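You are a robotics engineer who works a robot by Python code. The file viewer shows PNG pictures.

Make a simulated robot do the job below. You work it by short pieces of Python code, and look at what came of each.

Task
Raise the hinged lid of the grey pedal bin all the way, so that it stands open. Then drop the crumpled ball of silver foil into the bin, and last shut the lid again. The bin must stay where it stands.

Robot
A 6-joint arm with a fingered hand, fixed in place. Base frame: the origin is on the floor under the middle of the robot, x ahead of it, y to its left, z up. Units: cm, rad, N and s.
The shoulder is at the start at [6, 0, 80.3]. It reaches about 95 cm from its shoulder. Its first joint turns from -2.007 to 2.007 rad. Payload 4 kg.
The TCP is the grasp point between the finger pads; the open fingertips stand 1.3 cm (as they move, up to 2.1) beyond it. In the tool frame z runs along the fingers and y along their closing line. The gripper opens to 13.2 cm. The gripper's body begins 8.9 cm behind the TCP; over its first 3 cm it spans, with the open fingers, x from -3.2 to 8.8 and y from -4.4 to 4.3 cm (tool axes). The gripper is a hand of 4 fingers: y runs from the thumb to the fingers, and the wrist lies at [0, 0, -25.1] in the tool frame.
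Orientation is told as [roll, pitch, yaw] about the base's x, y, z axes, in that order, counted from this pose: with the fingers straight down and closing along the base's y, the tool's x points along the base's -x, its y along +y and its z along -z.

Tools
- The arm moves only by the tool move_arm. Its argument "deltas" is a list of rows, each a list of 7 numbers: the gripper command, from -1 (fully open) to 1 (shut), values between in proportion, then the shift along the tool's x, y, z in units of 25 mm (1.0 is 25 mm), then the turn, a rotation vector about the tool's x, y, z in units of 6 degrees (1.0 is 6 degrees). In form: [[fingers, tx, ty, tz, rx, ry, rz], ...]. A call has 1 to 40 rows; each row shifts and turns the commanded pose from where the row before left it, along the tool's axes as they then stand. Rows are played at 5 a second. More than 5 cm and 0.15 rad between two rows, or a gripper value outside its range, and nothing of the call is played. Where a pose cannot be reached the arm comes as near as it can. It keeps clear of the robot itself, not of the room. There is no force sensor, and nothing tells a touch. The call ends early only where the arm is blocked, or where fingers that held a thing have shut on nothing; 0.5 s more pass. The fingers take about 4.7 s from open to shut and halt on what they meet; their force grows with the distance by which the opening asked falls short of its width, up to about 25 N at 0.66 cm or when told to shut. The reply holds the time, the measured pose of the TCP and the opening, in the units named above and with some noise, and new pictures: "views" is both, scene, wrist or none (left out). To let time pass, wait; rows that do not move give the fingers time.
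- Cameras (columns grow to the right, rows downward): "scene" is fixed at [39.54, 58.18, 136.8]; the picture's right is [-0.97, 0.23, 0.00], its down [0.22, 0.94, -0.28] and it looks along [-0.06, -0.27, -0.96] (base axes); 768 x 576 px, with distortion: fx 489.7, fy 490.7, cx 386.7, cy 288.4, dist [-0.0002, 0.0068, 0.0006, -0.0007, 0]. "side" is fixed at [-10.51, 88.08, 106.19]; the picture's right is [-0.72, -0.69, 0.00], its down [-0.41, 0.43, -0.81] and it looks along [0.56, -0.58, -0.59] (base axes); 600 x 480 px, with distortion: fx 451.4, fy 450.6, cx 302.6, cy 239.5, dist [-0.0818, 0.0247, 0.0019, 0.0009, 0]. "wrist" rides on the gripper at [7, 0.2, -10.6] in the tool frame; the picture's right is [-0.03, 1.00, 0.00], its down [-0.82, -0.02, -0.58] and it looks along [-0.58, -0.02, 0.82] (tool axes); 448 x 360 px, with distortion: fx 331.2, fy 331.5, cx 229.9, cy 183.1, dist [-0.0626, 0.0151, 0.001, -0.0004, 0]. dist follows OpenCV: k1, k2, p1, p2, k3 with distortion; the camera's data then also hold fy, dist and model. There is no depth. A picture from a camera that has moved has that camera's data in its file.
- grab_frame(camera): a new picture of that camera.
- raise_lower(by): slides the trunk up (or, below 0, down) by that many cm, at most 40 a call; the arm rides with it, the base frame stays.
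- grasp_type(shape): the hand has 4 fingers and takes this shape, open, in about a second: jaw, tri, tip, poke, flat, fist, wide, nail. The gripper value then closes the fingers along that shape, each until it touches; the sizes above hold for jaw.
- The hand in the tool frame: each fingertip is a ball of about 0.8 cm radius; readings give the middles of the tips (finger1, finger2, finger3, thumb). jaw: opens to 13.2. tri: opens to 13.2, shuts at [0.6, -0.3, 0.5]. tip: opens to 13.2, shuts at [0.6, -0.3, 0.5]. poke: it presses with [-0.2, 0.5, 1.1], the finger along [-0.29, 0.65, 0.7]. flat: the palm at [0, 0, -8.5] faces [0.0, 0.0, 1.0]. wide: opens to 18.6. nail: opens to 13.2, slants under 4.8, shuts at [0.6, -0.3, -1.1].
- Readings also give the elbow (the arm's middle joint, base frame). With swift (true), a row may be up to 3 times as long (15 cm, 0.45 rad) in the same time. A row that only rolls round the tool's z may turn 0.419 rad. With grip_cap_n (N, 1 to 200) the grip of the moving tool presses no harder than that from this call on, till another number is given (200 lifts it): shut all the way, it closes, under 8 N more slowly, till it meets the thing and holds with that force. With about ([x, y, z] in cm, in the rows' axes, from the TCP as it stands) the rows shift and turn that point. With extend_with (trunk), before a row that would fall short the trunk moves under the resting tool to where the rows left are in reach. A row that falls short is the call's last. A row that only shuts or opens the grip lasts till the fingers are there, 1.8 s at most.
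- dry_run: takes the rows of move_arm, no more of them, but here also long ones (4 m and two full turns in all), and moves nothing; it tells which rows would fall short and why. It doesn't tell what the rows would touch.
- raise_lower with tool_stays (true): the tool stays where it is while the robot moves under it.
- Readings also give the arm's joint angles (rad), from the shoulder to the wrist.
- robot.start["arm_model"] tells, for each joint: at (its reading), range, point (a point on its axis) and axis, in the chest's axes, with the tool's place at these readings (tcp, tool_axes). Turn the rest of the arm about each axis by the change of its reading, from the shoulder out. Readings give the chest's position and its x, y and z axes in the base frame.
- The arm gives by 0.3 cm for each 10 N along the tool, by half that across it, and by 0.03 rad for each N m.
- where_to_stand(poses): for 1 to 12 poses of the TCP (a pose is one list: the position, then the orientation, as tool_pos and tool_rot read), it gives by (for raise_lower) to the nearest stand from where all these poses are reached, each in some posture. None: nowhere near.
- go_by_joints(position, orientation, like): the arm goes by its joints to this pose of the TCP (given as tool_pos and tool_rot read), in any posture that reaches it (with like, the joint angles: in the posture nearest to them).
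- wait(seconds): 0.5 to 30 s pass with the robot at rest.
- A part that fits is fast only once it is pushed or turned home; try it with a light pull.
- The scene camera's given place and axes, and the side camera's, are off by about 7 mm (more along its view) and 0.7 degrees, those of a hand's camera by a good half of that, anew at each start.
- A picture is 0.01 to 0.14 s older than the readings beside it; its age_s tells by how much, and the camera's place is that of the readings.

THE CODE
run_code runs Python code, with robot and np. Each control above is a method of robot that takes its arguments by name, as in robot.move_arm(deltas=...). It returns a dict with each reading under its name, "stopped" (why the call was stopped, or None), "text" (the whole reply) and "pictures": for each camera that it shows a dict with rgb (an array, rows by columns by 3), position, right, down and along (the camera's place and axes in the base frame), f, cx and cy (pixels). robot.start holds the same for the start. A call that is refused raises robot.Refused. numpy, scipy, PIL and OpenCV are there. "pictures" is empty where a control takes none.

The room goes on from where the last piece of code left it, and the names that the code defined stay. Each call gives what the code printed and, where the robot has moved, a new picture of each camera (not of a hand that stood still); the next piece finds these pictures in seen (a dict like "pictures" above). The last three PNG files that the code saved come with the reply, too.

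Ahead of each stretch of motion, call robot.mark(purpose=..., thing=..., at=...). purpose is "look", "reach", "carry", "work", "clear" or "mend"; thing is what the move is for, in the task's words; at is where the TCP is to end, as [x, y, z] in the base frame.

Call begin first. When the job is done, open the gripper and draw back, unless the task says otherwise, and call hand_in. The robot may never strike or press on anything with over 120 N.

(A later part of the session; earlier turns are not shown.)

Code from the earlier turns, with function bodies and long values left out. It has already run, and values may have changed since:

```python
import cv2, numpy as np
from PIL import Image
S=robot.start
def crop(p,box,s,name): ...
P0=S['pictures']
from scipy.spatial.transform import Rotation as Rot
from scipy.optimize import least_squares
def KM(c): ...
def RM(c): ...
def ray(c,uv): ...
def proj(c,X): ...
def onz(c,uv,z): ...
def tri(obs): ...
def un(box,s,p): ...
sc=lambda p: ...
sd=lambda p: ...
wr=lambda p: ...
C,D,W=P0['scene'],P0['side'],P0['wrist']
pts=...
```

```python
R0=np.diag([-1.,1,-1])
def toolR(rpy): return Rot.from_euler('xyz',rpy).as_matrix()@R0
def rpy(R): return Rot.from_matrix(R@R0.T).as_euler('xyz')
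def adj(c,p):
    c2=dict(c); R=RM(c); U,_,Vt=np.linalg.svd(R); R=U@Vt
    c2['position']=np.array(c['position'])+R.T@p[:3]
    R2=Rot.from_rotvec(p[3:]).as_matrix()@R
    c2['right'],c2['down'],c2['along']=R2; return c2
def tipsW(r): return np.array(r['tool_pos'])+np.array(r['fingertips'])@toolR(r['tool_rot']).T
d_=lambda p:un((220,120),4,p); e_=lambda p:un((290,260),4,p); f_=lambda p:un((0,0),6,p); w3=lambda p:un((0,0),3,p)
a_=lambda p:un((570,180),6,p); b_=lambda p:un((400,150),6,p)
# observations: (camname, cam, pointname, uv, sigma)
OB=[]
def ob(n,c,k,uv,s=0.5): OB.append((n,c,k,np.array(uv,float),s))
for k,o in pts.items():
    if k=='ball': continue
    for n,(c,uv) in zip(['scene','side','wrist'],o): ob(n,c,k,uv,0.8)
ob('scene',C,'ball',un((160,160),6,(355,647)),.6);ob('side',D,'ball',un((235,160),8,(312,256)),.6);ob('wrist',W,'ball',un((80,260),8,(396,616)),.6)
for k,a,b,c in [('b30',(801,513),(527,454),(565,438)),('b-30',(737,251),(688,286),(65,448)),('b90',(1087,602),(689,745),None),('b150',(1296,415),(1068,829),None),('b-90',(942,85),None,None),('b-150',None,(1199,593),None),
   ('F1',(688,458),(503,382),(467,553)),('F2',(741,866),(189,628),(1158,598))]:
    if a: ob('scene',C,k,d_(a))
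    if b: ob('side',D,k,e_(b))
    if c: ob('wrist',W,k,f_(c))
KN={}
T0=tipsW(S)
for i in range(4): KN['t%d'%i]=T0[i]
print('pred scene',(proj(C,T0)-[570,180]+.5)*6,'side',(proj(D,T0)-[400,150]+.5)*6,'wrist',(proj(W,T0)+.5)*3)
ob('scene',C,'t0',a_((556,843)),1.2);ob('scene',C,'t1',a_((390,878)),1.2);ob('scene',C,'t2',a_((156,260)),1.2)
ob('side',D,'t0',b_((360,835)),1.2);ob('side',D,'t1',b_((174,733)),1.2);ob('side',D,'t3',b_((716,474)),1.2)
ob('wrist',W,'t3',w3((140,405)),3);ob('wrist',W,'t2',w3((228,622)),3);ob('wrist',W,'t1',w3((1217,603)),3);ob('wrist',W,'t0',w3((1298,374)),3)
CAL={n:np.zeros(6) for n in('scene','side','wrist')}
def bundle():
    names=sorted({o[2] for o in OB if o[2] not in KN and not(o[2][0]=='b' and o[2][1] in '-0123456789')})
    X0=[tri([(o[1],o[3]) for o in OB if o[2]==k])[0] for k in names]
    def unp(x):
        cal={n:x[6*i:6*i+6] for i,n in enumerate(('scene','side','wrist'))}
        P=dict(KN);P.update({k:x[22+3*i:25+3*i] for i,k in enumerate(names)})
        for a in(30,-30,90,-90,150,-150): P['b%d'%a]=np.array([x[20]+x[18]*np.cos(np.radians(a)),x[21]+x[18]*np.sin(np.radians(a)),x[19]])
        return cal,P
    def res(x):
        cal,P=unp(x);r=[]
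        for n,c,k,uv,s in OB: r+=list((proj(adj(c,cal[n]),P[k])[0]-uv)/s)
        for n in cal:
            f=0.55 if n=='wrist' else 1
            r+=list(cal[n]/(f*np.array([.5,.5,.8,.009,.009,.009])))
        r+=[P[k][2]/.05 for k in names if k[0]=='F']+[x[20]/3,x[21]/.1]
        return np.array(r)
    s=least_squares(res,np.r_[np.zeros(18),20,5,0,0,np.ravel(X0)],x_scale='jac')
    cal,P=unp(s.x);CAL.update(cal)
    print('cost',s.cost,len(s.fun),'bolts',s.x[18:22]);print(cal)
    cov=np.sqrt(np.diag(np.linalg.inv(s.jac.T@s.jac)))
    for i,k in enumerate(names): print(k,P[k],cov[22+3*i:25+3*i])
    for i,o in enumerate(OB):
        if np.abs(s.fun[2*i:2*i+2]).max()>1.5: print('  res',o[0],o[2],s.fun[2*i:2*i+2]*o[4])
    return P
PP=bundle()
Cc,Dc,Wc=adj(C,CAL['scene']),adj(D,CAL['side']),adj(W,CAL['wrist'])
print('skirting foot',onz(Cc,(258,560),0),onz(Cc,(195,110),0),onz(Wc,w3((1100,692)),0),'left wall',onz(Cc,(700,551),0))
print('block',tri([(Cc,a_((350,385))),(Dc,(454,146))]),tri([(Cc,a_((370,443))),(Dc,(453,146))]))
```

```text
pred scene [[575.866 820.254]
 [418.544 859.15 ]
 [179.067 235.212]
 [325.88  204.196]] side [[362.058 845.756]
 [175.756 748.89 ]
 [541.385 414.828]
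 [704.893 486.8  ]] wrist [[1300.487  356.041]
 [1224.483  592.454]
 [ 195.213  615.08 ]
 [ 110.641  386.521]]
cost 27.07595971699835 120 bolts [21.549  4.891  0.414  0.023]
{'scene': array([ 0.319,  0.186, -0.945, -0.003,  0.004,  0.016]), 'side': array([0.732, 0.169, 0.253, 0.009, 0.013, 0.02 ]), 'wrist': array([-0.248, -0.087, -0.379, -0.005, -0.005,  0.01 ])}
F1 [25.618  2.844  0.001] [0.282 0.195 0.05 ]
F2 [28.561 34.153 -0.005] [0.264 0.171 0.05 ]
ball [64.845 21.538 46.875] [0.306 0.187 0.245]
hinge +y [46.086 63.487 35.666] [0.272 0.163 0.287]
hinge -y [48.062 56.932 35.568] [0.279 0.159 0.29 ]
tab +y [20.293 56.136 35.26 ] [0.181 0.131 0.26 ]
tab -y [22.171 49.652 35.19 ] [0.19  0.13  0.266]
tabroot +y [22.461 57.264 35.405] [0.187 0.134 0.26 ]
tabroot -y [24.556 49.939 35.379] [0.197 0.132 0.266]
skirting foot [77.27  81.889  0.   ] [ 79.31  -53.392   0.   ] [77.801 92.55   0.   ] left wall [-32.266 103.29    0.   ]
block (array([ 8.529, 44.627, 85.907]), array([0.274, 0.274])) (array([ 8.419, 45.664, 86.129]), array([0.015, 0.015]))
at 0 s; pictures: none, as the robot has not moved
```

```python
rimpx=[(510,130),(720,200),(884,510),(780,778),(520,907),(240,780),(138,510),(184,328),(330,178),(850,680),(640,890),(370,875)]
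Q=np.array([onz(Cc,sc(p),35.6) for p in rimpx])
f=least_squares(lambda x:np.hypot(Q[:,0]-x[0],Q[:,1]-x[1])-x[2],[35,56,11]);print('lid',f.x,f.fun)
LC=f.x[:2];LR=f.x[2]
tabE=(PP['tab +y']+PP['tab -y'])/2;hb=(PP['hinge +y']+PP['hinge -y'])/2
u=hb-tabE;u[2]=0;u/=np.linalg.norm(u);Z=np.array([0,0,1.]);v=np.cross(Z,u)
L3=np.r_[LC,0]
print(u,np.degrees(np.arctan2(u[1],u[0])))
for k in PP:
    if k[:3] in('tab','hin'): print(k,(PP[k]-L3)@np.array([u,v,Z]).T)
AM=S['arm_model'];q0=np.array(AM['at']);rng=np.array(AM['range']);JI=[0,1,3,4,5,6]
def fk(q,h,pts=False):
    R=np.eye(3);t=np.zeros(3);PS=[]
    for i in JI:
        a=np.array(AM['axis'][i]);a=a/np.linalg.norm(a);p=np.array(AM['point'][i])
        PS.append(R@p+t+[0,0,h])
        Ri=Rot.from_rotvec(a*(q[i]-q0[i])).as_matrix(); t=t+R@(p-Ri@p);R=R@Ri
    o=(R@np.array(AM['tcp'])+t+[0,0,h],R@np.array(AM['tool_axes']).T)
    return o+(np.array(PS),) if pts else o
def ik(p,R,h,qs):
    def full(x): q=np.zeros(7);q[JI]=x;return q
    def r(x):
        pp,RR=fk(full(x),h);return np.r_[pp-p,20*Rot.from_matrix(RR@R.T).as_rotvec(),0.01*(x-qs[JI])]
    s=least_squares(r,np.clip(qs[JI],rng[JI,0]+1e-4,rng[JI,1]-1e-4),bounds=(rng[JI,0],rng[JI,1]));return full(s.x),np.linalg.norm(s.fun[:6])
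H=L3+u*12.0+Z*35.2
def lidR(th): return Rot.from_rotvec(v*np.radians(th)).as_matrix()
def handR(al,ph,sgn=1):
    ph=np.radians(ph);z=np.cos(ph)*u+np.sin(ph)*v;x=-sgn*(np.cos(ph)*v-np.sin(ph)*u)
    return lidR(al)@np.array([x,np.cross(z,x),z]).T
G0=tabE+u*0.9
def pose(th,al,ph,sgn=1,lat=-1.8):
    R=handR(al,ph,sgn);g=H+lidR(th)@(G0+v*lat-H);return g-R@np.array([1.8*sgn,0,.6]),R
for h in(80.25,68):
  for (a0,a1,p0,p1) in [(15,80,15,45),(15,80,40,40),(15,80,0,40)]:
    print(h,a0,a1,p0,p1);q=np.array([-1.6,1.2,0,1.2,-1.5,-1.5,0])
    for th in(0,15,30,45,60,75,90,105):
        s=th/105;q,e=ik(*pose(th,a0+(a1-a0)*s,p0+(p1-p0)*s),h,q);print('  ',th,q,round(e,2))
```

```text
lid [35.14  56.866 12.515] [ 0.042  0.008  0.03  -0.22   0.049 -0.048 -0.02  -0.007 -0.01  -0.02   0.21  -0.015]
[0.962 0.272 0.   ] 15.806050045917692
hinge +y [12.335  3.389 35.666]
hinge -y [12.451 -3.456 35.568]
tab +y [-14.484   3.342  35.26 ]
tab -y [-14.444  -3.409  35.19 ]
tabroot +y [-12.092   3.837  35.405]
tabroot -y [-12.071  -3.782  35.379]
80.25 15 80 15 45
   0 [-1.71   1.689  0.     1.505 -1.99   1.339  0.119] 0.0
   15 [-1.636  1.423  0.     1.846 -2.188  1.243  0.26 ] 0.0
   30 [-1.499  1.18   0.     2.047 -2.431  1.103  0.324] 0.0
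   45 [-1.318  0.975  0.     2.103 -2.703  0.867  0.375] 0.0
   60 [-1.171  0.849  0.     1.991 -2.862  0.53   0.426] 1.44
   75 [-1.063  0.83   0.     1.733 -2.862  0.129  0.399] 4.03
   90 [-0.821  0.952  0.     1.446 -1.752 -0.45  -0.798] 0.0
   105 [-0.721  1.186  0.     0.93  -2.147 -0.773 -0.284] 0.0
80.25 15 80 40 40
   0 [-1.529  1.736  0.     1.745  0.528 -1.665 -2.799] 0.0
   15 [-1.469  1.486  0.     2.016  0.425 -1.578 -2.705] 0.0
   30 [-1.353  1.237  0.     2.169  0.265 -1.388 -2.663] 0.0
   45 [-1.207  1.015  0.     2.183  0.076 -1.078 -2.599] 0.0
   60 [-1.058  0.875  0.     2.055 -0.191 -0.713 -2.4  ] 0.0
   75 [-0.929  0.853  0.     1.806 -0.78  -0.422 -1.817] 0.0
   90 [-0.825  0.95   0.     1.442 -1.782 -0.44  -0.766] 0.0
   105 [-0.747  1.185  0.     0.882 -2.311 -0.767 -0.121] 0.0
80.25 15 80 0 40
   0 [-1.738  1.721  0.     1.241 -1.63   1.294 -0.186] 0.0
   15 [-1.682  1.427  0.     1.65  -1.816  1.132 -0.024] 0.0
   30 [-1.564  1.176  0.     1.892 -2.048  0.963  0.053] 0.0
   45 [-1.393  0.971  0.     1.985 -2.294  0.731  0.084] 0.0
   60 [-1.198  0.847  0.     1.926 -2.583  0.419  0.181] 0.0
   75 [-1.05   0.836  0.     1.701 -2.862  0.06   0.382] 1.44
   90 [-0.861  0.944  0.     1.401 -2.088 -0.375 -0.44 ] 0.0
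   105 [-0.747  1.185  0.     0.882 -2.311 -0.767 -0.121] 0.0
68 15 80 15 45
   0 [-1.71   1.373  0.     1.844 -1.995  1.349  0.14 ] 0.0
   15 [-1.636  1.104  0.     2.078 -2.162  1.194  0.184] 0.0
   30 [-1.499  0.851  0.     2.186 -2.354  0.963  0.173] 0.0
   45 [-1.318  0.658  0.     2.156 -2.565  0.636  0.188] 0.0
   60 [-1.141  0.577  0.     1.99  -2.862  0.265  0.376] 0.48
   75 [-0.955  0.619  0.     1.737 -1.684 -0.223 -0.854] 0.0
   90 [-0.821  0.768  0.     1.378 -2.183 -0.551 -0.31 ] 0.0
   105 [-0.721  1.035  0.     0.848 -2.312 -0.917 -0.037] 0.0
68 15 80 40 40
   0 [-1.529  1.428  0.     2.097  0.531 -1.702 -2.777] 0.0
   15 [-1.469  1.158  0.     2.279  0.425 -1.518 -2.733] 0.0
   30 [-1.353  0.886  0.     2.337  0.279 -1.212 -2.714] 0.0
   45 [-1.207  0.676  0.     2.258  0.092 -0.816 -2.626] 0.0
   60 [-1.058  0.586  0.     2.059 -0.3   -0.435 -2.273] 0.0
   75 [-0.929  0.622  0.     1.764 -1.452 -0.294 -1.104] 0.0
   90 [-0.825  0.767  0.     1.371 -2.216 -0.548 -0.276] 0.0
   105 [-0.747  1.05   0.     0.767 -2.46  -0.95   0.106] 0.0
68 15 80 0 40
   0 [-1.738  1.397  0.     1.601 -1.64   1.296 -0.149] 0.0
   15 [-1.682  1.121  0.     1.874 -1.778  1.114 -0.112] 0.0
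   30 [-1.564  0.871  0.     2.018 -1.924  0.89  -0.153] 0.0
   45 [-1.393  0.679  0.     2.025 -2.022  0.59  -0.259] 0.0
   60 [-1.197  0.592  0.     1.9   -1.92   0.232 -0.513] 0.0
   75 [-1.013  0.626  0.     1.662 -2.733 -0.182  0.231] 0.0
   90 [-0.861  0.772  0.     1.314 -2.485 -0.549  0.001] 0.0
   105 [-0.747  1.05   0.     0.767 -2.46  -0.95   0.106] 0.0
at 0 s; pictures: none, as the robot has not moved
```

```python
from scipy.interpolate import PchipInterpolator as PI
THS=[0,30,60,75,90,105]
for sgn in(1,-1):
 for h in(80.25,66):
  for al,ph in [([5,32,58,69,76,78],[5,5,5,8,18,35])]:
    print(sgn,h,al,ph);q=np.array([-1.6,1.2,0,1.2,-1.5,1.3,0 if sgn>0 else 2.9])
    for th in(0,15,30,45,53,60,68,75,82,90,95,100,105):
        q,e=ik(*pose(th,PI(THS,al)(th),PI(THS,ph)(th),sgn),h,q);print('  ',th,q,round(e,2))
```

```text
1 80.25 [5, 32, 58, 69, 76, 78] [5, 5, 5, 8, 18, 35]
   0 [-1.751  1.83   0.     1.168 -1.74   1.459 -0.135] 0.0
   15 [-1.704  1.488  0.     1.584 -1.782  1.232 -0.042] 0.0
   30 [-1.593  1.204  0.     1.785 -1.832  0.968 -0.12 ] 0.0
   45 [-1.437  0.99   0.     1.798 -1.72   0.661 -0.419] 0.0
   53 [-1.345  0.924  0.     1.729 -1.481  0.517 -0.752] 0.0
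   60 [-1.267  0.899  0.     1.629 -1.119  0.453 -1.183] 0.0
   68 [-1.178  0.902  0.     1.488 -0.654  0.466 -1.716] 0.0
   75 [-1.103  0.928  0.     1.352 -0.336  0.531 -2.079] 0.0
   82 [-1.027  0.968  0.     1.221 -0.086  0.599 -2.359] 0.0
   90 [-0.94   1.023  0.     1.091  0.169  0.651 -2.632] 0.0
   95 [-0.887  1.063  0.     1.022  0.323  0.671 -2.791] 0.0
   100 [-0.833  1.111  0.     0.953  0.498  0.695 -2.964] 0.0
   105 [-0.79   1.206  0.     0.769  0.576  0.8   -3.002] 1.11
1 66 [5, 32, 58, 69, 76, 78] [5, 5, 5, 8, 18, 35]
   0 [-1.751  1.445  0.     1.635 -1.748  1.473 -0.053] 0.0
   15 [-1.704  1.131  0.     1.863 -1.755  1.216 -0.124] 0.0
   30 [-1.593  0.863  0.     1.924 -1.689  0.93  -0.364] 0.0
   45 [-1.437  0.692  0.     1.816 -1.359  0.67  -0.875] 0.0
   53 [-1.345  0.659  0.     1.694 -1.025  0.614 -1.287] 0.0
   60 [-1.267  0.665  0.     1.554 -0.714  0.646 -1.654] 0.0
   68 [-1.178  0.702  0.     1.372 -0.418  0.739 -1.999] 0.0
   75 [-1.103  0.756  0.     1.203 -0.226  0.841 -2.219] 0.0
   82 [-1.027  0.819  0.     1.04  -0.061  0.928 -2.394] 0.0
   90 [-0.94   0.893  0.     0.885  0.122  0.985 -2.565] 0.0
   95 [-0.887  0.938  0.     0.809  0.237  0.996 -2.665] 0.0
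   100 [-0.833  0.986  0.     0.745  0.373  0.997 -2.777] 0.0
   105 [-0.779  1.038  0.     0.691  0.526  0.992 -2.903] 0.0
-1 80.25 [5, 32, 58, 69, 76, 78] [5, 5, 5, 8, 18, 35]
   0 [-1.751  1.832  0.     1.163 -1.738  1.459  3.002] 0.06
   15 [-1.708  1.494  0.     1.529 -1.719  1.224  3.002] 1.12
   30 [-1.594  1.204  0.     1.777 -1.816  0.965  3.002] 0.19
   45 [-1.437  0.99   0.     1.798 -1.72   0.661  2.723] 0.0
   53 [-1.345  0.924  0.     1.729 -1.481  0.517  2.39 ] 0.0
   60 [-1.267  0.899  0.     1.629 -1.119  0.453  1.958] 0.0
   68 [-1.178  0.902  0.     1.488 -0.654  0.466  1.426] 0.0
   75 [-1.103  0.928  0.     1.352 -0.336  0.531  1.063] 0.0
   82 [-1.027  0.968  0.     1.221 -0.086  0.599  0.783] 0.0
   90 [-0.94   1.023  0.     1.091  0.169  0.651  0.51 ] 0.0
   95 [-0.887  1.063  0.     1.022  0.323  0.671  0.351] 0.0
   100 [-0.833  1.111  0.     0.953  0.498  0.695  0.177] 0.0
   105 [-0.779  1.17   0.     0.88   0.685  0.727 -0.001] 0.0
-1 66 [5, 32, 58, 69, 76, 78] [5, 5, 5, 8, 18, 35]
   0 [-1.754  1.45   0.     1.584 -1.705  1.467  3.002] 1.14
   15 [-1.704  1.131  0.     1.855 -1.745  1.214  3.002] 0.18
   30 [-1.593  0.863  0.     1.924 -1.689  0.93   2.777] 0.0
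   45 [-1.437  0.692  0.     1.816 -1.359  0.67   2.267] 0.0
   53 [-1.345  0.659  0.     1.694 -1.025  0.614  1.854] 0.0
   60 [-1.267  0.665  0.     1.554 -0.714  0.646  1.487] 0.0
   68 [-1.178  0.702  0.     1.372 -0.418  0.739  1.142] 0.0
   75 [-1.103  0.756  0.     1.203 -0.226  0.841  0.923] 0.0
   82 [-1.027  0.819  0.     1.04  -0.061  0.928  0.748] 0.0
   90 [-0.94   0.893  0.     0.885  0.122  0.985  0.577] 0.0
   95 [-0.887  0.938  0.     0.809  0.237  0.996  0.476] 0.0
   100 [-0.833  0.986  0.     0.745  0.373  0.997  0.364] 0.0
   105 [-0.779  1.038  0.     0.691  0.526  0.992  0.239] 0.0
at 0 s; pictures: none, as the robot has not moved
```

```python
from scipy.spatial.transform import Slerp
CMD={'p':np.array([3.11,45.11,75.63]),'R':toolR([0,0,0]),'w':13.2}
LAST={'r':S};LOG=[]
def gv(w): return float(np.clip(1-2*w/13.2,-1,1))
def mkrows(poses):
    p,R=CMD['p'],CMD['R'];rows=[]
    for p2,R2,w in poses:
        d=R.T@(p2-p);rv=Rot.from_matrix(R.T@R2).as_rotvec()
        assert np.linalg.norm(d)<4.95 and np.linalg.norm(rv)<0.149,(d,rv)
        rows.append([gv(w)]+[float(x) for x in d/2.5]+[float(x) for x in np.degrees(rv)/6]);p,R=p2,R2
    return rows
def show(r):
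    LAST['r']=r;LOG.append(r)
    print('t',r['time_s'],'stopped',r['stopped'],'pos',r['tool_pos'],'w',r['grip_width'],'q',r['joint angles'],'chest',r['chest position'])
    print(' err',np.array(r['tool_pos'])-CMD['p'],Rot.from_matrix(toolR(r['tool_rot'])@CMD['R'].T).as_rotvec(),'tips',r['fingertips'])
def play(poses,**k):
    r=robot.move_arm(deltas=mkrows(poses),**k)
    CMD['p'],CMD['R'],CMD['w']=poses[-1];show(r)
    if r['stopped']: print(r['text'])
    return r
def ease(n,a=0.3):
    t=(np.arange(n)+.5)/n;vv=np.minimum(1,np.minimum(t,1-t)/a);s=np.cumsum(vv);return s/s[-1]
def bez(P,s):
    P=[np.array(p,float) for p in P]
    while len(P)>1: P=[(1-s)*a+s*b for a,b in zip(P,P[1:])]
    return P[0]
def slerp(A,B,s): return A@Rot.from_rotvec(s*Rot.from_matrix(A.T@B).as_rotvec()).as_matrix()
def check(poses,h=None,q=None):
    q=np.array(LAST['r']['joint angles']) if q is None else q;h=LAST['r']['chest position'][2] if h is None else h
    for p,R,w in poses:
        q,e=ik(p,R,h,q);print(p,'uv',((p-L3)@np.array([u,v]).T),round(w,1),q,round(e,2))
pg,Rg=pose(0,5,0);ppre=pg-Rg[:,2]*5
pA=CMD['p']-Z*13
path=[(bez([pA,pA+[2,1,-14],ppre-u*4+Z*1.5,ppre],s),slerp(CMD['R'],Rg,s),3.5) for s in ease(22,.25)]
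print(pg,ppre);check(path,67.25)
```

```text
[21.523 52.976 35.277] [16.73  51.62  35.713]
[ 3.143 45.127 62.399] uv [-33.985  -2.58 ] 3.5 [-1.638  0.401  0.     1.781 -0.008  0.966  0.064] 0.0
[ 3.25  45.181 61.711] uv [-33.867  -2.557] 3.5 [-1.647  0.42   0.     1.774 -0.034  0.972  0.064] 0.0
[ 3.448 45.283 60.573] uv [-33.649  -2.513] 3.5 [-1.662  0.454  0.     1.761 -0.076  0.982  0.063] 0.0
[ 3.765 45.448 59.003] uv [-33.299  -2.44 ] 3.5 [-1.682  0.501  0.     1.743 -0.135  0.996  0.062] 0.0
[ 4.236 45.698 57.026] uv [-32.778  -2.328] 3.5 [-1.707  0.562  0.     1.719 -0.209  1.017  0.059] 0.0
[ 4.899 46.053 54.682] uv [-32.043  -2.167] 3.5 [-1.734  0.639  0.     1.687 -0.299  1.044  0.054] 0.0
[ 5.647 46.453 52.427] uv [-31.214  -1.986] 3.5 [-1.759  0.716  0.     1.655 -0.389  1.073  0.046] 0.0
[ 6.467 46.89  50.27 ] uv [-30.307  -1.789] 3.5 [-1.782  0.794  0.     1.622 -0.477  1.103  0.036] 0.0
[ 7.345 47.354 48.22 ] uv [-29.335  -1.581] 3.5 [-1.803  0.87   0.     1.589 -0.566  1.135  0.023] 0.0
[ 8.269 47.838 46.289] uv [-28.314  -1.368] 3.5 [-1.821  0.946  0.     1.558 -0.654  1.167  0.009] 0.0
[ 9.227 48.331 44.484] uv [-27.258  -1.154] 3.5 [-1.837  1.019  0.     1.53  -0.743  1.2   -0.007] 0.0
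[10.205 48.826 42.816] uv [-26.183  -0.944] 3.5 [-1.851  1.09   0.     1.505 -0.833  1.232 -0.025] 0.0
[11.19  49.312 41.296] uv [-25.103  -0.745] 3.5 [-1.862  1.158  0.     1.485 -0.924  1.264 -0.042] 0.0
[12.169 49.782 39.931] uv [-24.032  -0.56 ] 3.5 [-1.87   1.223  0.     1.472 -1.017  1.295 -0.06 ] 0.0
[13.131 50.226 38.733] uv [-22.986  -0.394] 3.5 [-1.875  1.283  0.     1.465 -1.112  1.327 -0.076] 0.0
[14.061 50.634 37.71 ] uv [-21.98   -0.254] 3.5 [-1.878  1.337  0.     1.466 -1.21   1.359 -0.091] 0.0
[14.947 51.    36.873] uv [-21.027  -0.144] 3.5 [-1.877  1.387  0.     1.476 -1.31   1.394 -0.105] 0.0
[15.631 51.26  36.333] uv [-20.299  -0.08 ] 3.5 [-1.873  1.423  0.     1.491 -1.393  1.424 -0.115] 0.0
[16.132 51.434 36.007] uv [-19.769  -0.049] 3.5 [-1.869  1.449  0.     1.507 -1.459  1.45  -0.122] 0.0
[16.471 51.543 35.826] uv [-19.413  -0.036] 3.5 [-1.865  1.465  0.     1.521 -1.507  1.469 -0.127] 0.0
[16.666 51.601 35.739] uv [-19.209  -0.034] 3.5 [-1.862  1.474  0.     1.531 -1.536  1.482 -0.13 ] 0.0
[16.73  51.62  35.713] uv [-19.143  -0.033] 3.5 [-1.861  1.477  0.     1.534 -1.546  1.486 -0.131] 0.0
at 0 s; pictures: none, as the robot has not moved
```

```python
ppre=pg-Rg[:,2]*4.5
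robot.mark(purpose="reach",thing="hinged lid of the grey pedal bin",at=[float(x) for x in pg])
r=robot.raise_lower(by=-13);CMD['p']=CMD['p']-Z*13;show(r)
pA=CMD['p'];n=22
path=[(bez([pA,pA+[2,1,-14],ppre-u*4+Z*1.5,ppre],s),slerp(CMD['R'],Rg,s),max(3.5,13.2-0.55*(i+1))) for i,s in enumerate(ease(n,.25))]
d=robot.dry_run(deltas=mkrows(path));print(d)
```

```text
t 2.2 stopped None pos [3.1, 45.15, 62.77] w 13.21 q [-1.634, 0.393, 0.0, 1.782, 0.0, 0.965, 0.065] chest [-0.08, 0.05, 67.31]
 err [-0.01  0.04  0.14] [-0.     0.001  0.001] tips [[1.84, 7.41, 0.53], [-1.8, 7.45, 0.47], [-1.8, -7.41, 0.44], [1.8, -7.41, 0.55]]
{'stopped': None, 'text': 'every row is in reach\nfingertips at the last pose, as now bent (base frame): [[17.5, 50.0, 28.3], [16.6, 53.4, 28.3], [17.8, 53.8, 43.0], [18.8, 50.3, 43.0]]', 'every row is in reach': '', 'fingertips at the last pose, as now bent (base frame)': [[17.5, 50.0, 28.3], [16.6, 53.4, 28.3], [17.8, 53.8, 43.0], [18.8, 50.3, 43.0]], 'pictures': {}}
at 2 s; pictures: scene, wrist, side
```

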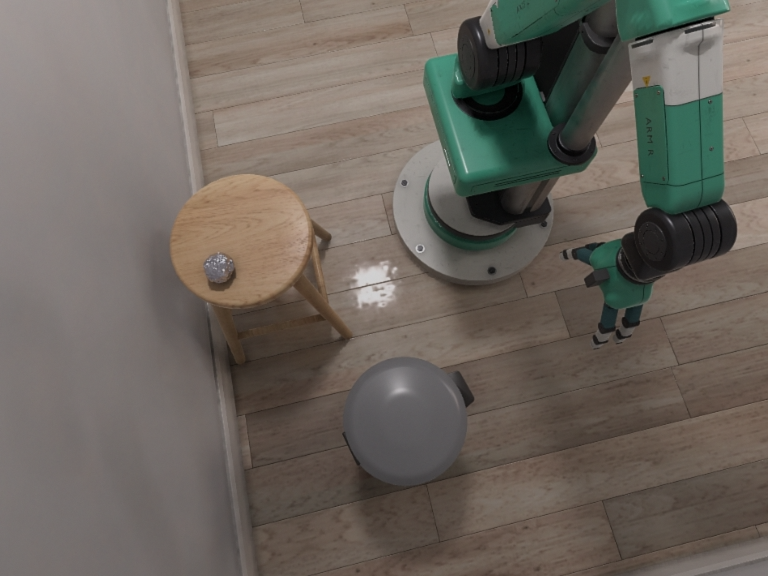

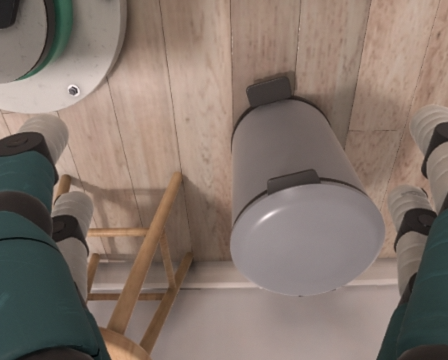

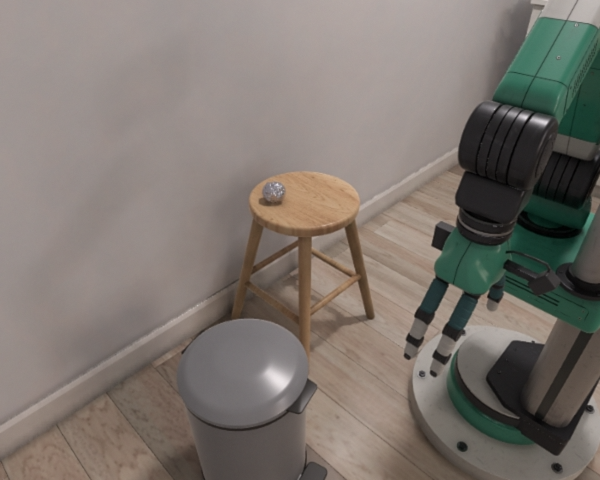

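```python
P1=dict(seen);r1=LAST['r']
r2=play(path,views='both')
P2=dict(r2['pictures']);P2['side']=robot.grab_frame(camera='side')['pictures']['side']
def over(n,c,box,s,name,X,rad=3):
    im=np.array(Image.fromarray(c['rgb']).crop(box).resize(((box[2]-box[0])*s,(box[3]-box[1])*s),Image.BICUBIC))
    cc=adj(c,CAL[n])
    for XX,col in zip(X,[(255,0,0),(0,255,0),(0,128,255),(255,255,0)]):
        for p in (proj(cc,XX)-box[:2]+.5)*s-.5:
            if np.abs(p).max()<1e4: cv2.circle(im,(int(round(p[0])),int(round(p[1]))),rad,col,-1)
    Image.fromarray(im).save(name)
TAB=np.array([PP[k] for k in('tab -y','tab +y','tabroot -y','tabroot +y')])
over('wrist',P2['wrist'],(0,0,448,360),3,'a.png',[TAB,tipsW(r2)])
over('scene',P2['scene'],(420,320,600,440),7,'b.png',[TAB,tipsW(r2)])
over('side',P2['side'],(260,350,440,480),7,'c.png',[TAB,tipsW(r2)])
```

```text
t 7.1 stopped None pos [17.23, 51.76, 35.77] w 3.5 q [-1.85, 1.477, 0.0, 1.536, -1.557, 1.484, -0.131] chest [-0.08, 0.05, 67.31]
 err [0.02  0.005 0.101] [-0.002 -0.002  0.001] tips [[1.76, 2.45, 0.44], [-1.78, 2.49, 0.49], [-1.82, -2.4, 0.46], [1.77, -2.65, 0.52]]
at 7 s; pictures: scene, wrist, side, a.png, b.png, c.png
```

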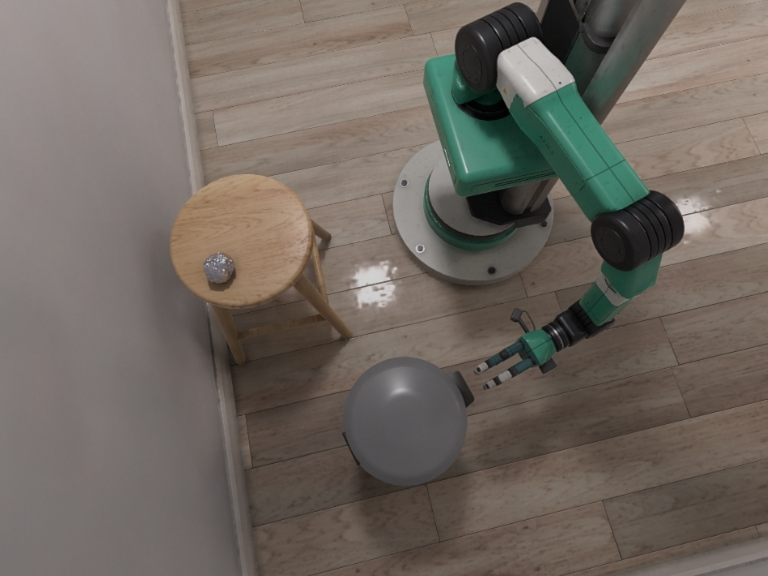

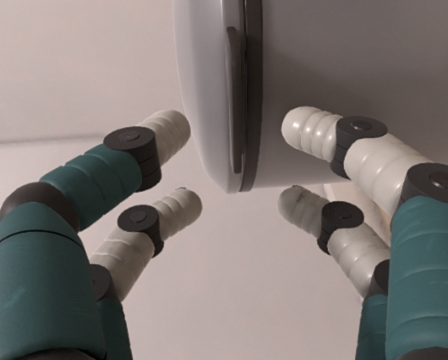

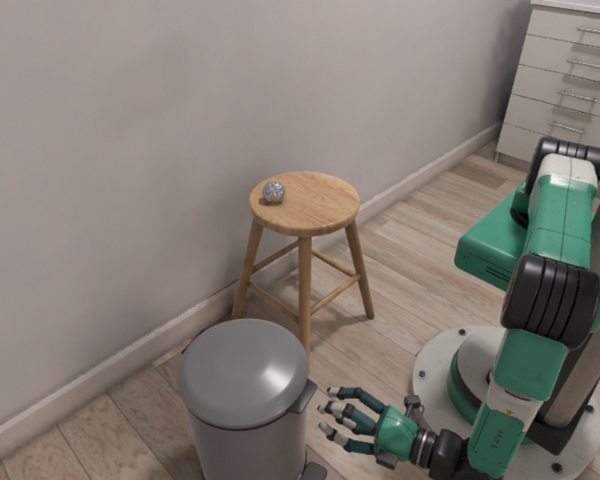

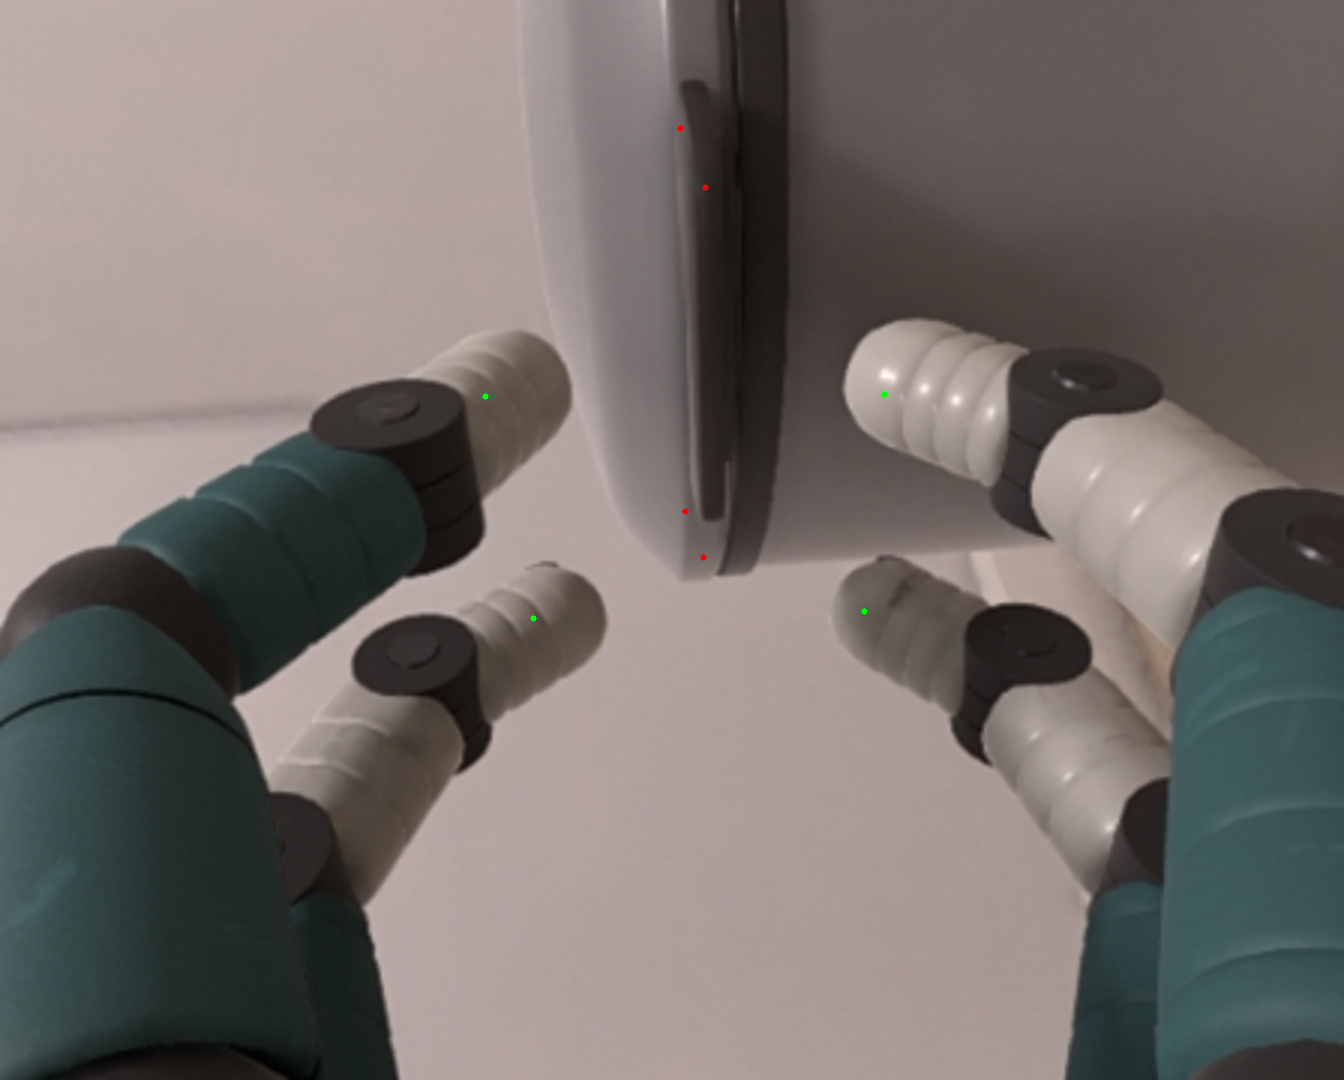

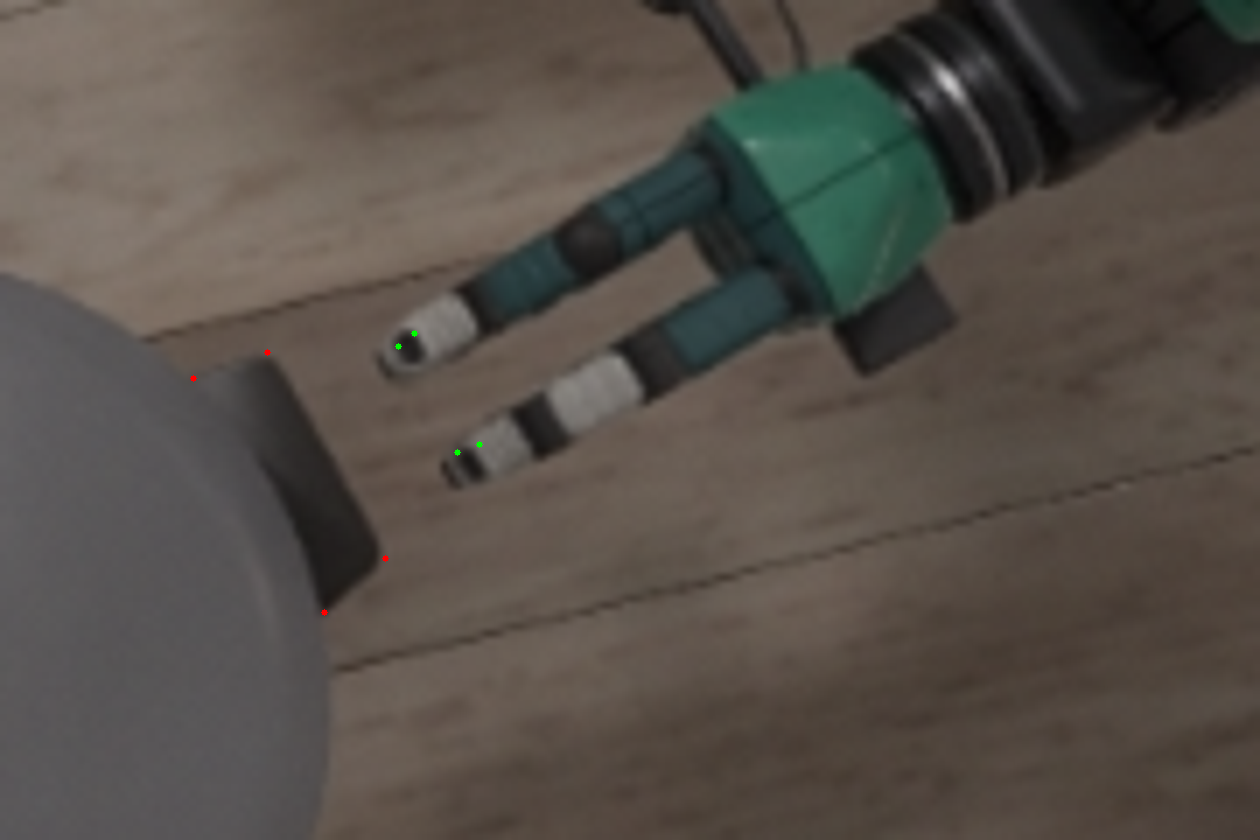

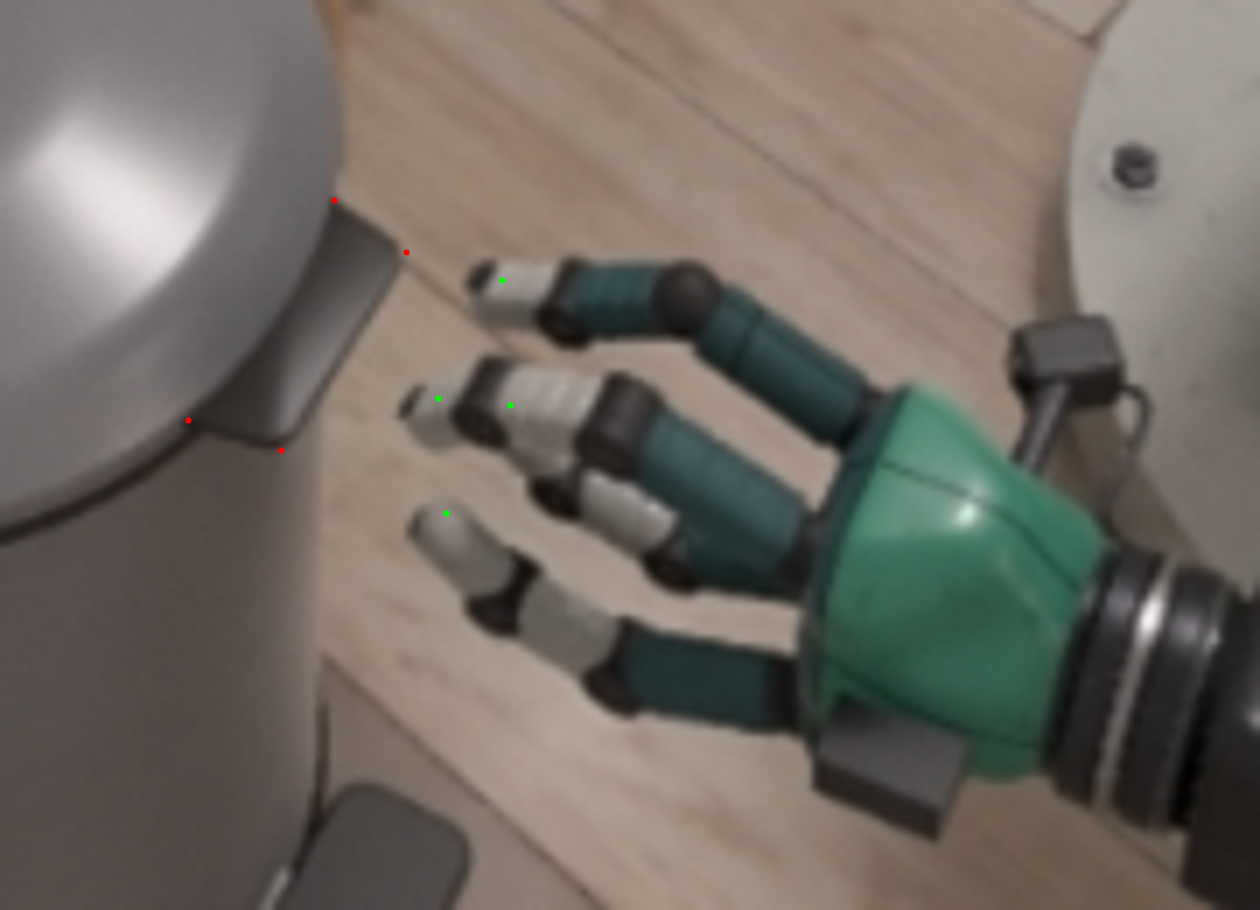

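```python
T2=tipsW(r2)
for i in range(4): KN['u%d'%i]=T2[i]
s7=lambda p:un((420,320),7,p);d7=lambda p:un((260,350),7,p)
W2=P2['wrist']
for k,p in [('u3',(510,389)),('u0',(908,381)),('u2',(556,617)),('u1',(882,609))]: ob('wrist',W2,k,w3(p),3)
for k,p in [('u3',(402,356)),('u2',(466,465))]: ob('scene',C,k,s7(p),.6)
for k,p in [('u3',(495,293)),('u2',(430,415)),('u1',(440,530))]: ob('side',D,k,d7(p),.6)
ob('wrist',W2,'tabroot -y',w3((683,81)),4);ob('wrist',W2,'tab +y',w3((705,526)),4)
PP=bundle()
def refit():
    global Cc,Dc,LC,LR,tabE,hb,u,v,L3,TAB
    Cc,Dc=adj(C,CAL['scene']),adj(D,CAL['side'])
    zr=(PP['tabroot +y'][2]+PP['tabroot -y'][2])/2+.1
    Q=np.array([onz(Cc,sc(p),zr) for p in rimpx])
    f=least_squares(lambda x:np.hypot(Q[:,0]-x[0],Q[:,1]-x[1])-x[2],[35,56,11]);print('lid',f.x)
    LC=f.x[:2];LR=f.x[2];L3=np.r_[LC,0]
    tabE=(PP['tab +y']+PP['tab -y'])/2;hb=(PP['hinge +y']+PP['hinge -y'])/2
    u=hb-tabE;u[2]=0;u/=np.linalg.norm(u);v=np.cross(Z,u);print(np.degrees(np.arctan2(u[1],u[0])))
    for k in PP:
        if k[:3] in('tab','hin'): print(k,loc(PP[k]))
    TAB=np.array([PP[k] for k in('tab -y','tab +y','tabroot -y','tabroot +y')])
def loc(X): return (np.array(X)-L3)@np.array([u,v,Z]).T
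def glo(X): return L3+np.array(X)@np.array([u,v,Z])
refit();print('tips',loc(T2))
def avg(n,k=6):
    ps=[robot.grab_frame(camera=n)['pictures'][n] for _ in range(k)];c=dict(ps[-1]);c['rgb']=np.mean([p['rgb'] for p in ps],0).round().astype(np.uint8);return c
def gam(c,g=0.7): return (255*(c['rgb']/255.)**g).astype(np.uint8)
CA,DA=avg('scene'),avg('side')
crop(gam(CA),(330,420,385,475),16,'a.png');crop(gam(DA),(170,318,225,368),16,'b.png');crop(gam(W),(275,225,335,255),16,'c.png')
```

```text
cost 57.03718074352374 142 bolts [21.403  5.348  0.408 -0.052]
{'scene': array([ 0.977,  0.242, -0.25 , -0.006,  0.007,  0.016]), 'side': array([0.765, 0.202, 0.928, 0.007, 0.01 , 0.02 ]), 'wrist': array([-0.384, -0.005, -0.317, -0.007, -0.003,  0.011])}
F1 [25.524  2.454  0.011] [0.163 0.158 0.05 ]
F2 [28.479 33.707  0.008] [0.134 0.123 0.05 ]
ball [64.215 21.494 47.188] [0.205 0.174 0.206]
hinge +y [45.642 63.039 36.063] [0.182 0.114 0.254]
hinge -y [47.599 56.549 35.964] [0.189 0.12  0.259]
tab +y [20.223 55.747 35.472] [0.102 0.093 0.161]
tab -y [22.001 49.359 35.555] [0.123 0.105 0.244]
tabroot +y [22.292 56.903 35.77 ] [0.12  0.097 0.235]
tabroot -y [24.459 49.542 35.548] [0.113 0.092 0.154]
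  res scene b90 [ 0.813 -0.165]
  res side b150 [ 0.952 -0.211]
  res scene t1 [0.179 1.927]
  res wrist t3 [ 3.811 -4.726]
  res wrist t1 [5.535 0.171]
  res scene u3 [ 0.944 -1.382]
  res scene u2 [ 1.244 -0.921]
  res wrist tabroot -y [-0.751  7.472]
lid [34.786 56.463 12.411]
15.848146412016579
hinge +y [12.239  3.361 36.063]
hinge -y [12.35  -3.416 35.964]
tab +y [-14.205   3.288  35.472]
tab -y [-14.239  -3.343  35.555]
tabroot +y [-11.899   3.835  35.77 ]
tabroot -y [-11.825  -3.838  35.548]
tips [[-17.944  -1.497  33.297]
 [-17.899   2.043  33.242]
 [-17.51    2.098  38.116]
 [-17.427  -1.492  38.371]]
at 7 s; pictures: a.png, b.png, c.png
```

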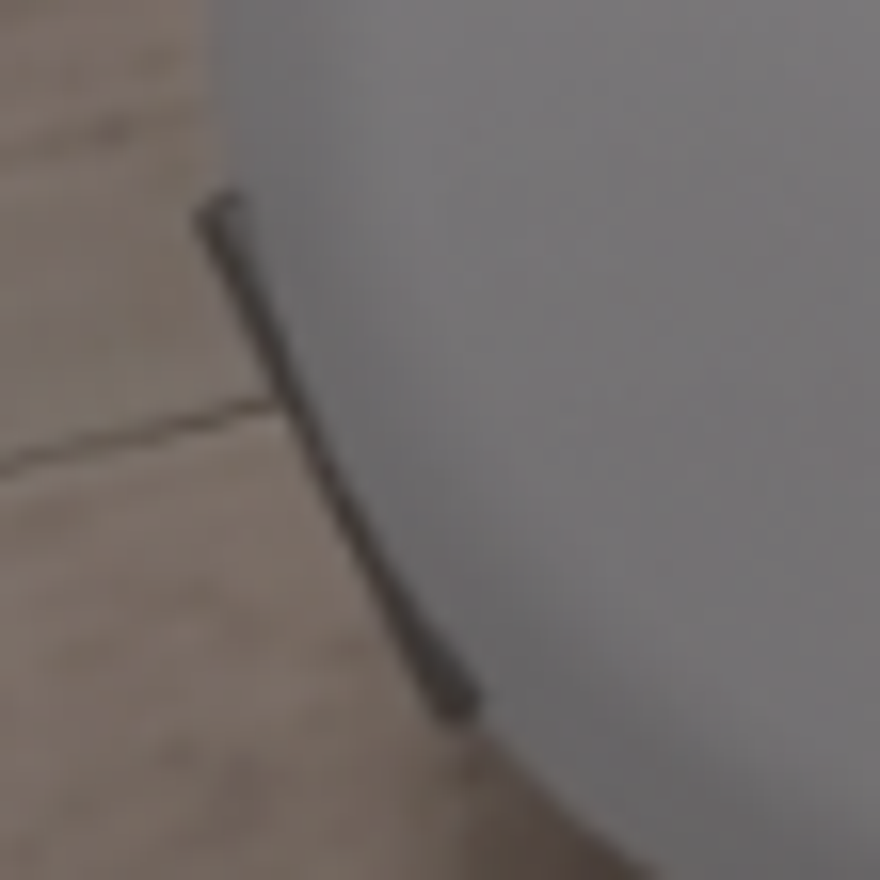

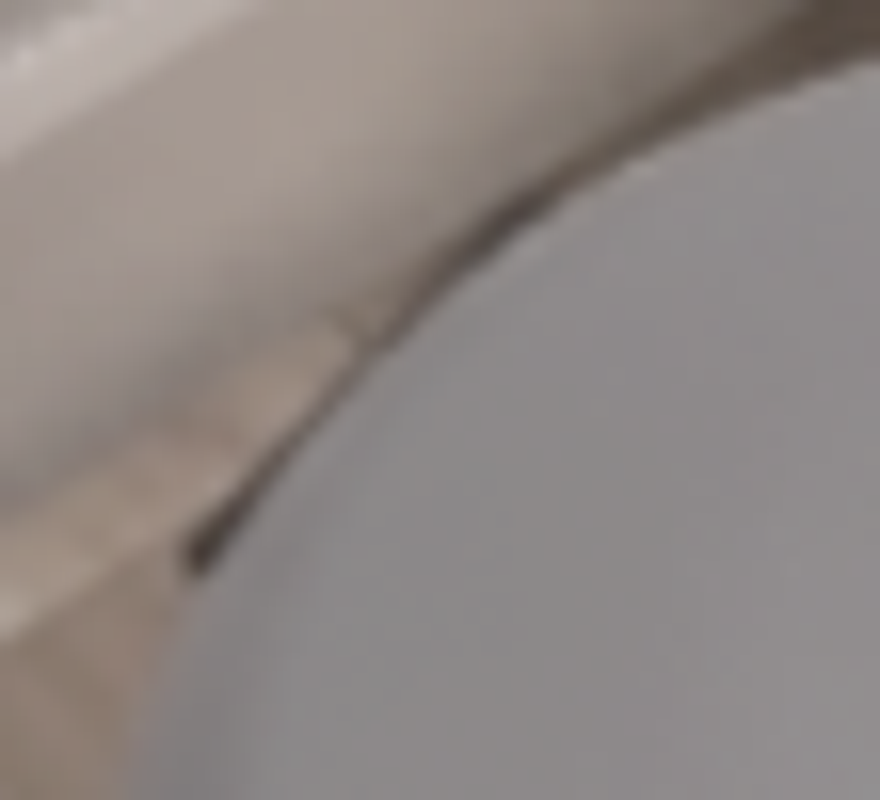

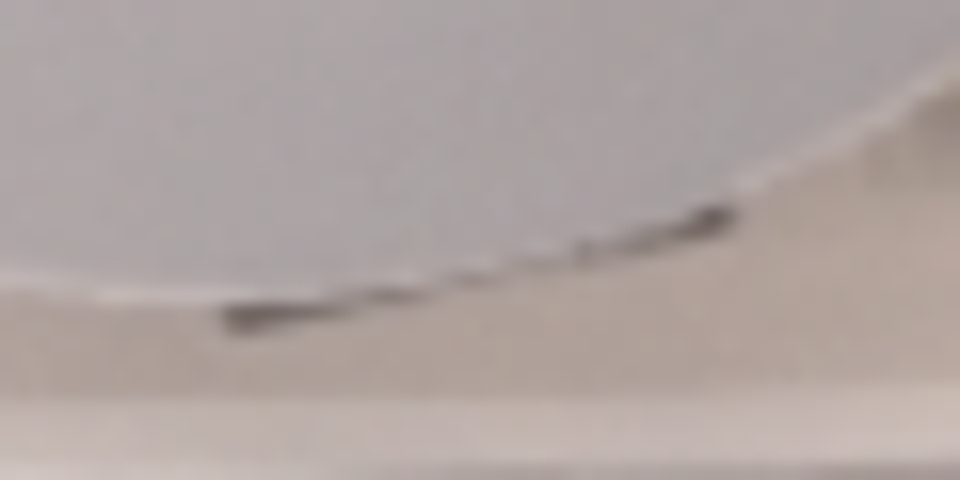

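```python
H=glo([12.2,0,35.5]);G0=glo([-13.55,0,35.5])
def pose(th,al,ph,lat=-1.8,dr=0,dn=0):
    R=handR(al,ph,1);g=H+lidR(th)@(G0+v*lat+u*dr+Z*dn-H);return g-R@np.array([1.8,0,.5]),R
pg,Rg=pose(0,2,0)
p0,Ra=CMD['p'],CMD['R']
ws=[3.3,3.0,2.6,2.2,1.8,1.4,1.25]
path=[(bez([p0,pg-u*2,pg],s),slerp(Ra,Rg,s),w) for s,w in zip(ease(7,.4),ws)]
r3=play(path,views='both',grip_cap_n=4)
P3=dict(r3['pictures']);P3['side']=robot.grab_frame(camera='side')['pictures']['side']
print(loc(tipsW(r3)))
over('wrist',P3['wrist'],(0,0,448,360),3,'a.png',[TAB,tipsW(r3)])
over('scene',P3['scene'],(420,340,540,430),10,'b.png',[TAB,tipsW(r3)])
over('side',P3['side'],(260,360,380,450),10,'c.png',[TAB,tipsW(r3)])
```

```text
t 8.9 stopped None pos [21.27, 52.72, 35.63] w 1.35 q [-1.761, 1.513, 0.0, 1.499, -1.649, 1.525, -0.124] chest [-0.08, 0.05, 67.31]
 err [-0.001  0.094  0.113] [ 0.004  0.001 -0.   ] tips [[1.81, 1.46, 0.51], [-1.8, 1.34, 0.45], [-1.8, -1.36, 0.46], [1.81, -1.42, 0.52]]
[[-13.566  -1.714  34.146]
 [-13.621   1.896  34.282]
 [-13.517   1.885  36.98 ]
 [-13.456  -1.726  37.024]]
at 9 s; pictures: scene, wrist, side, a.png, b.png, c.png
```

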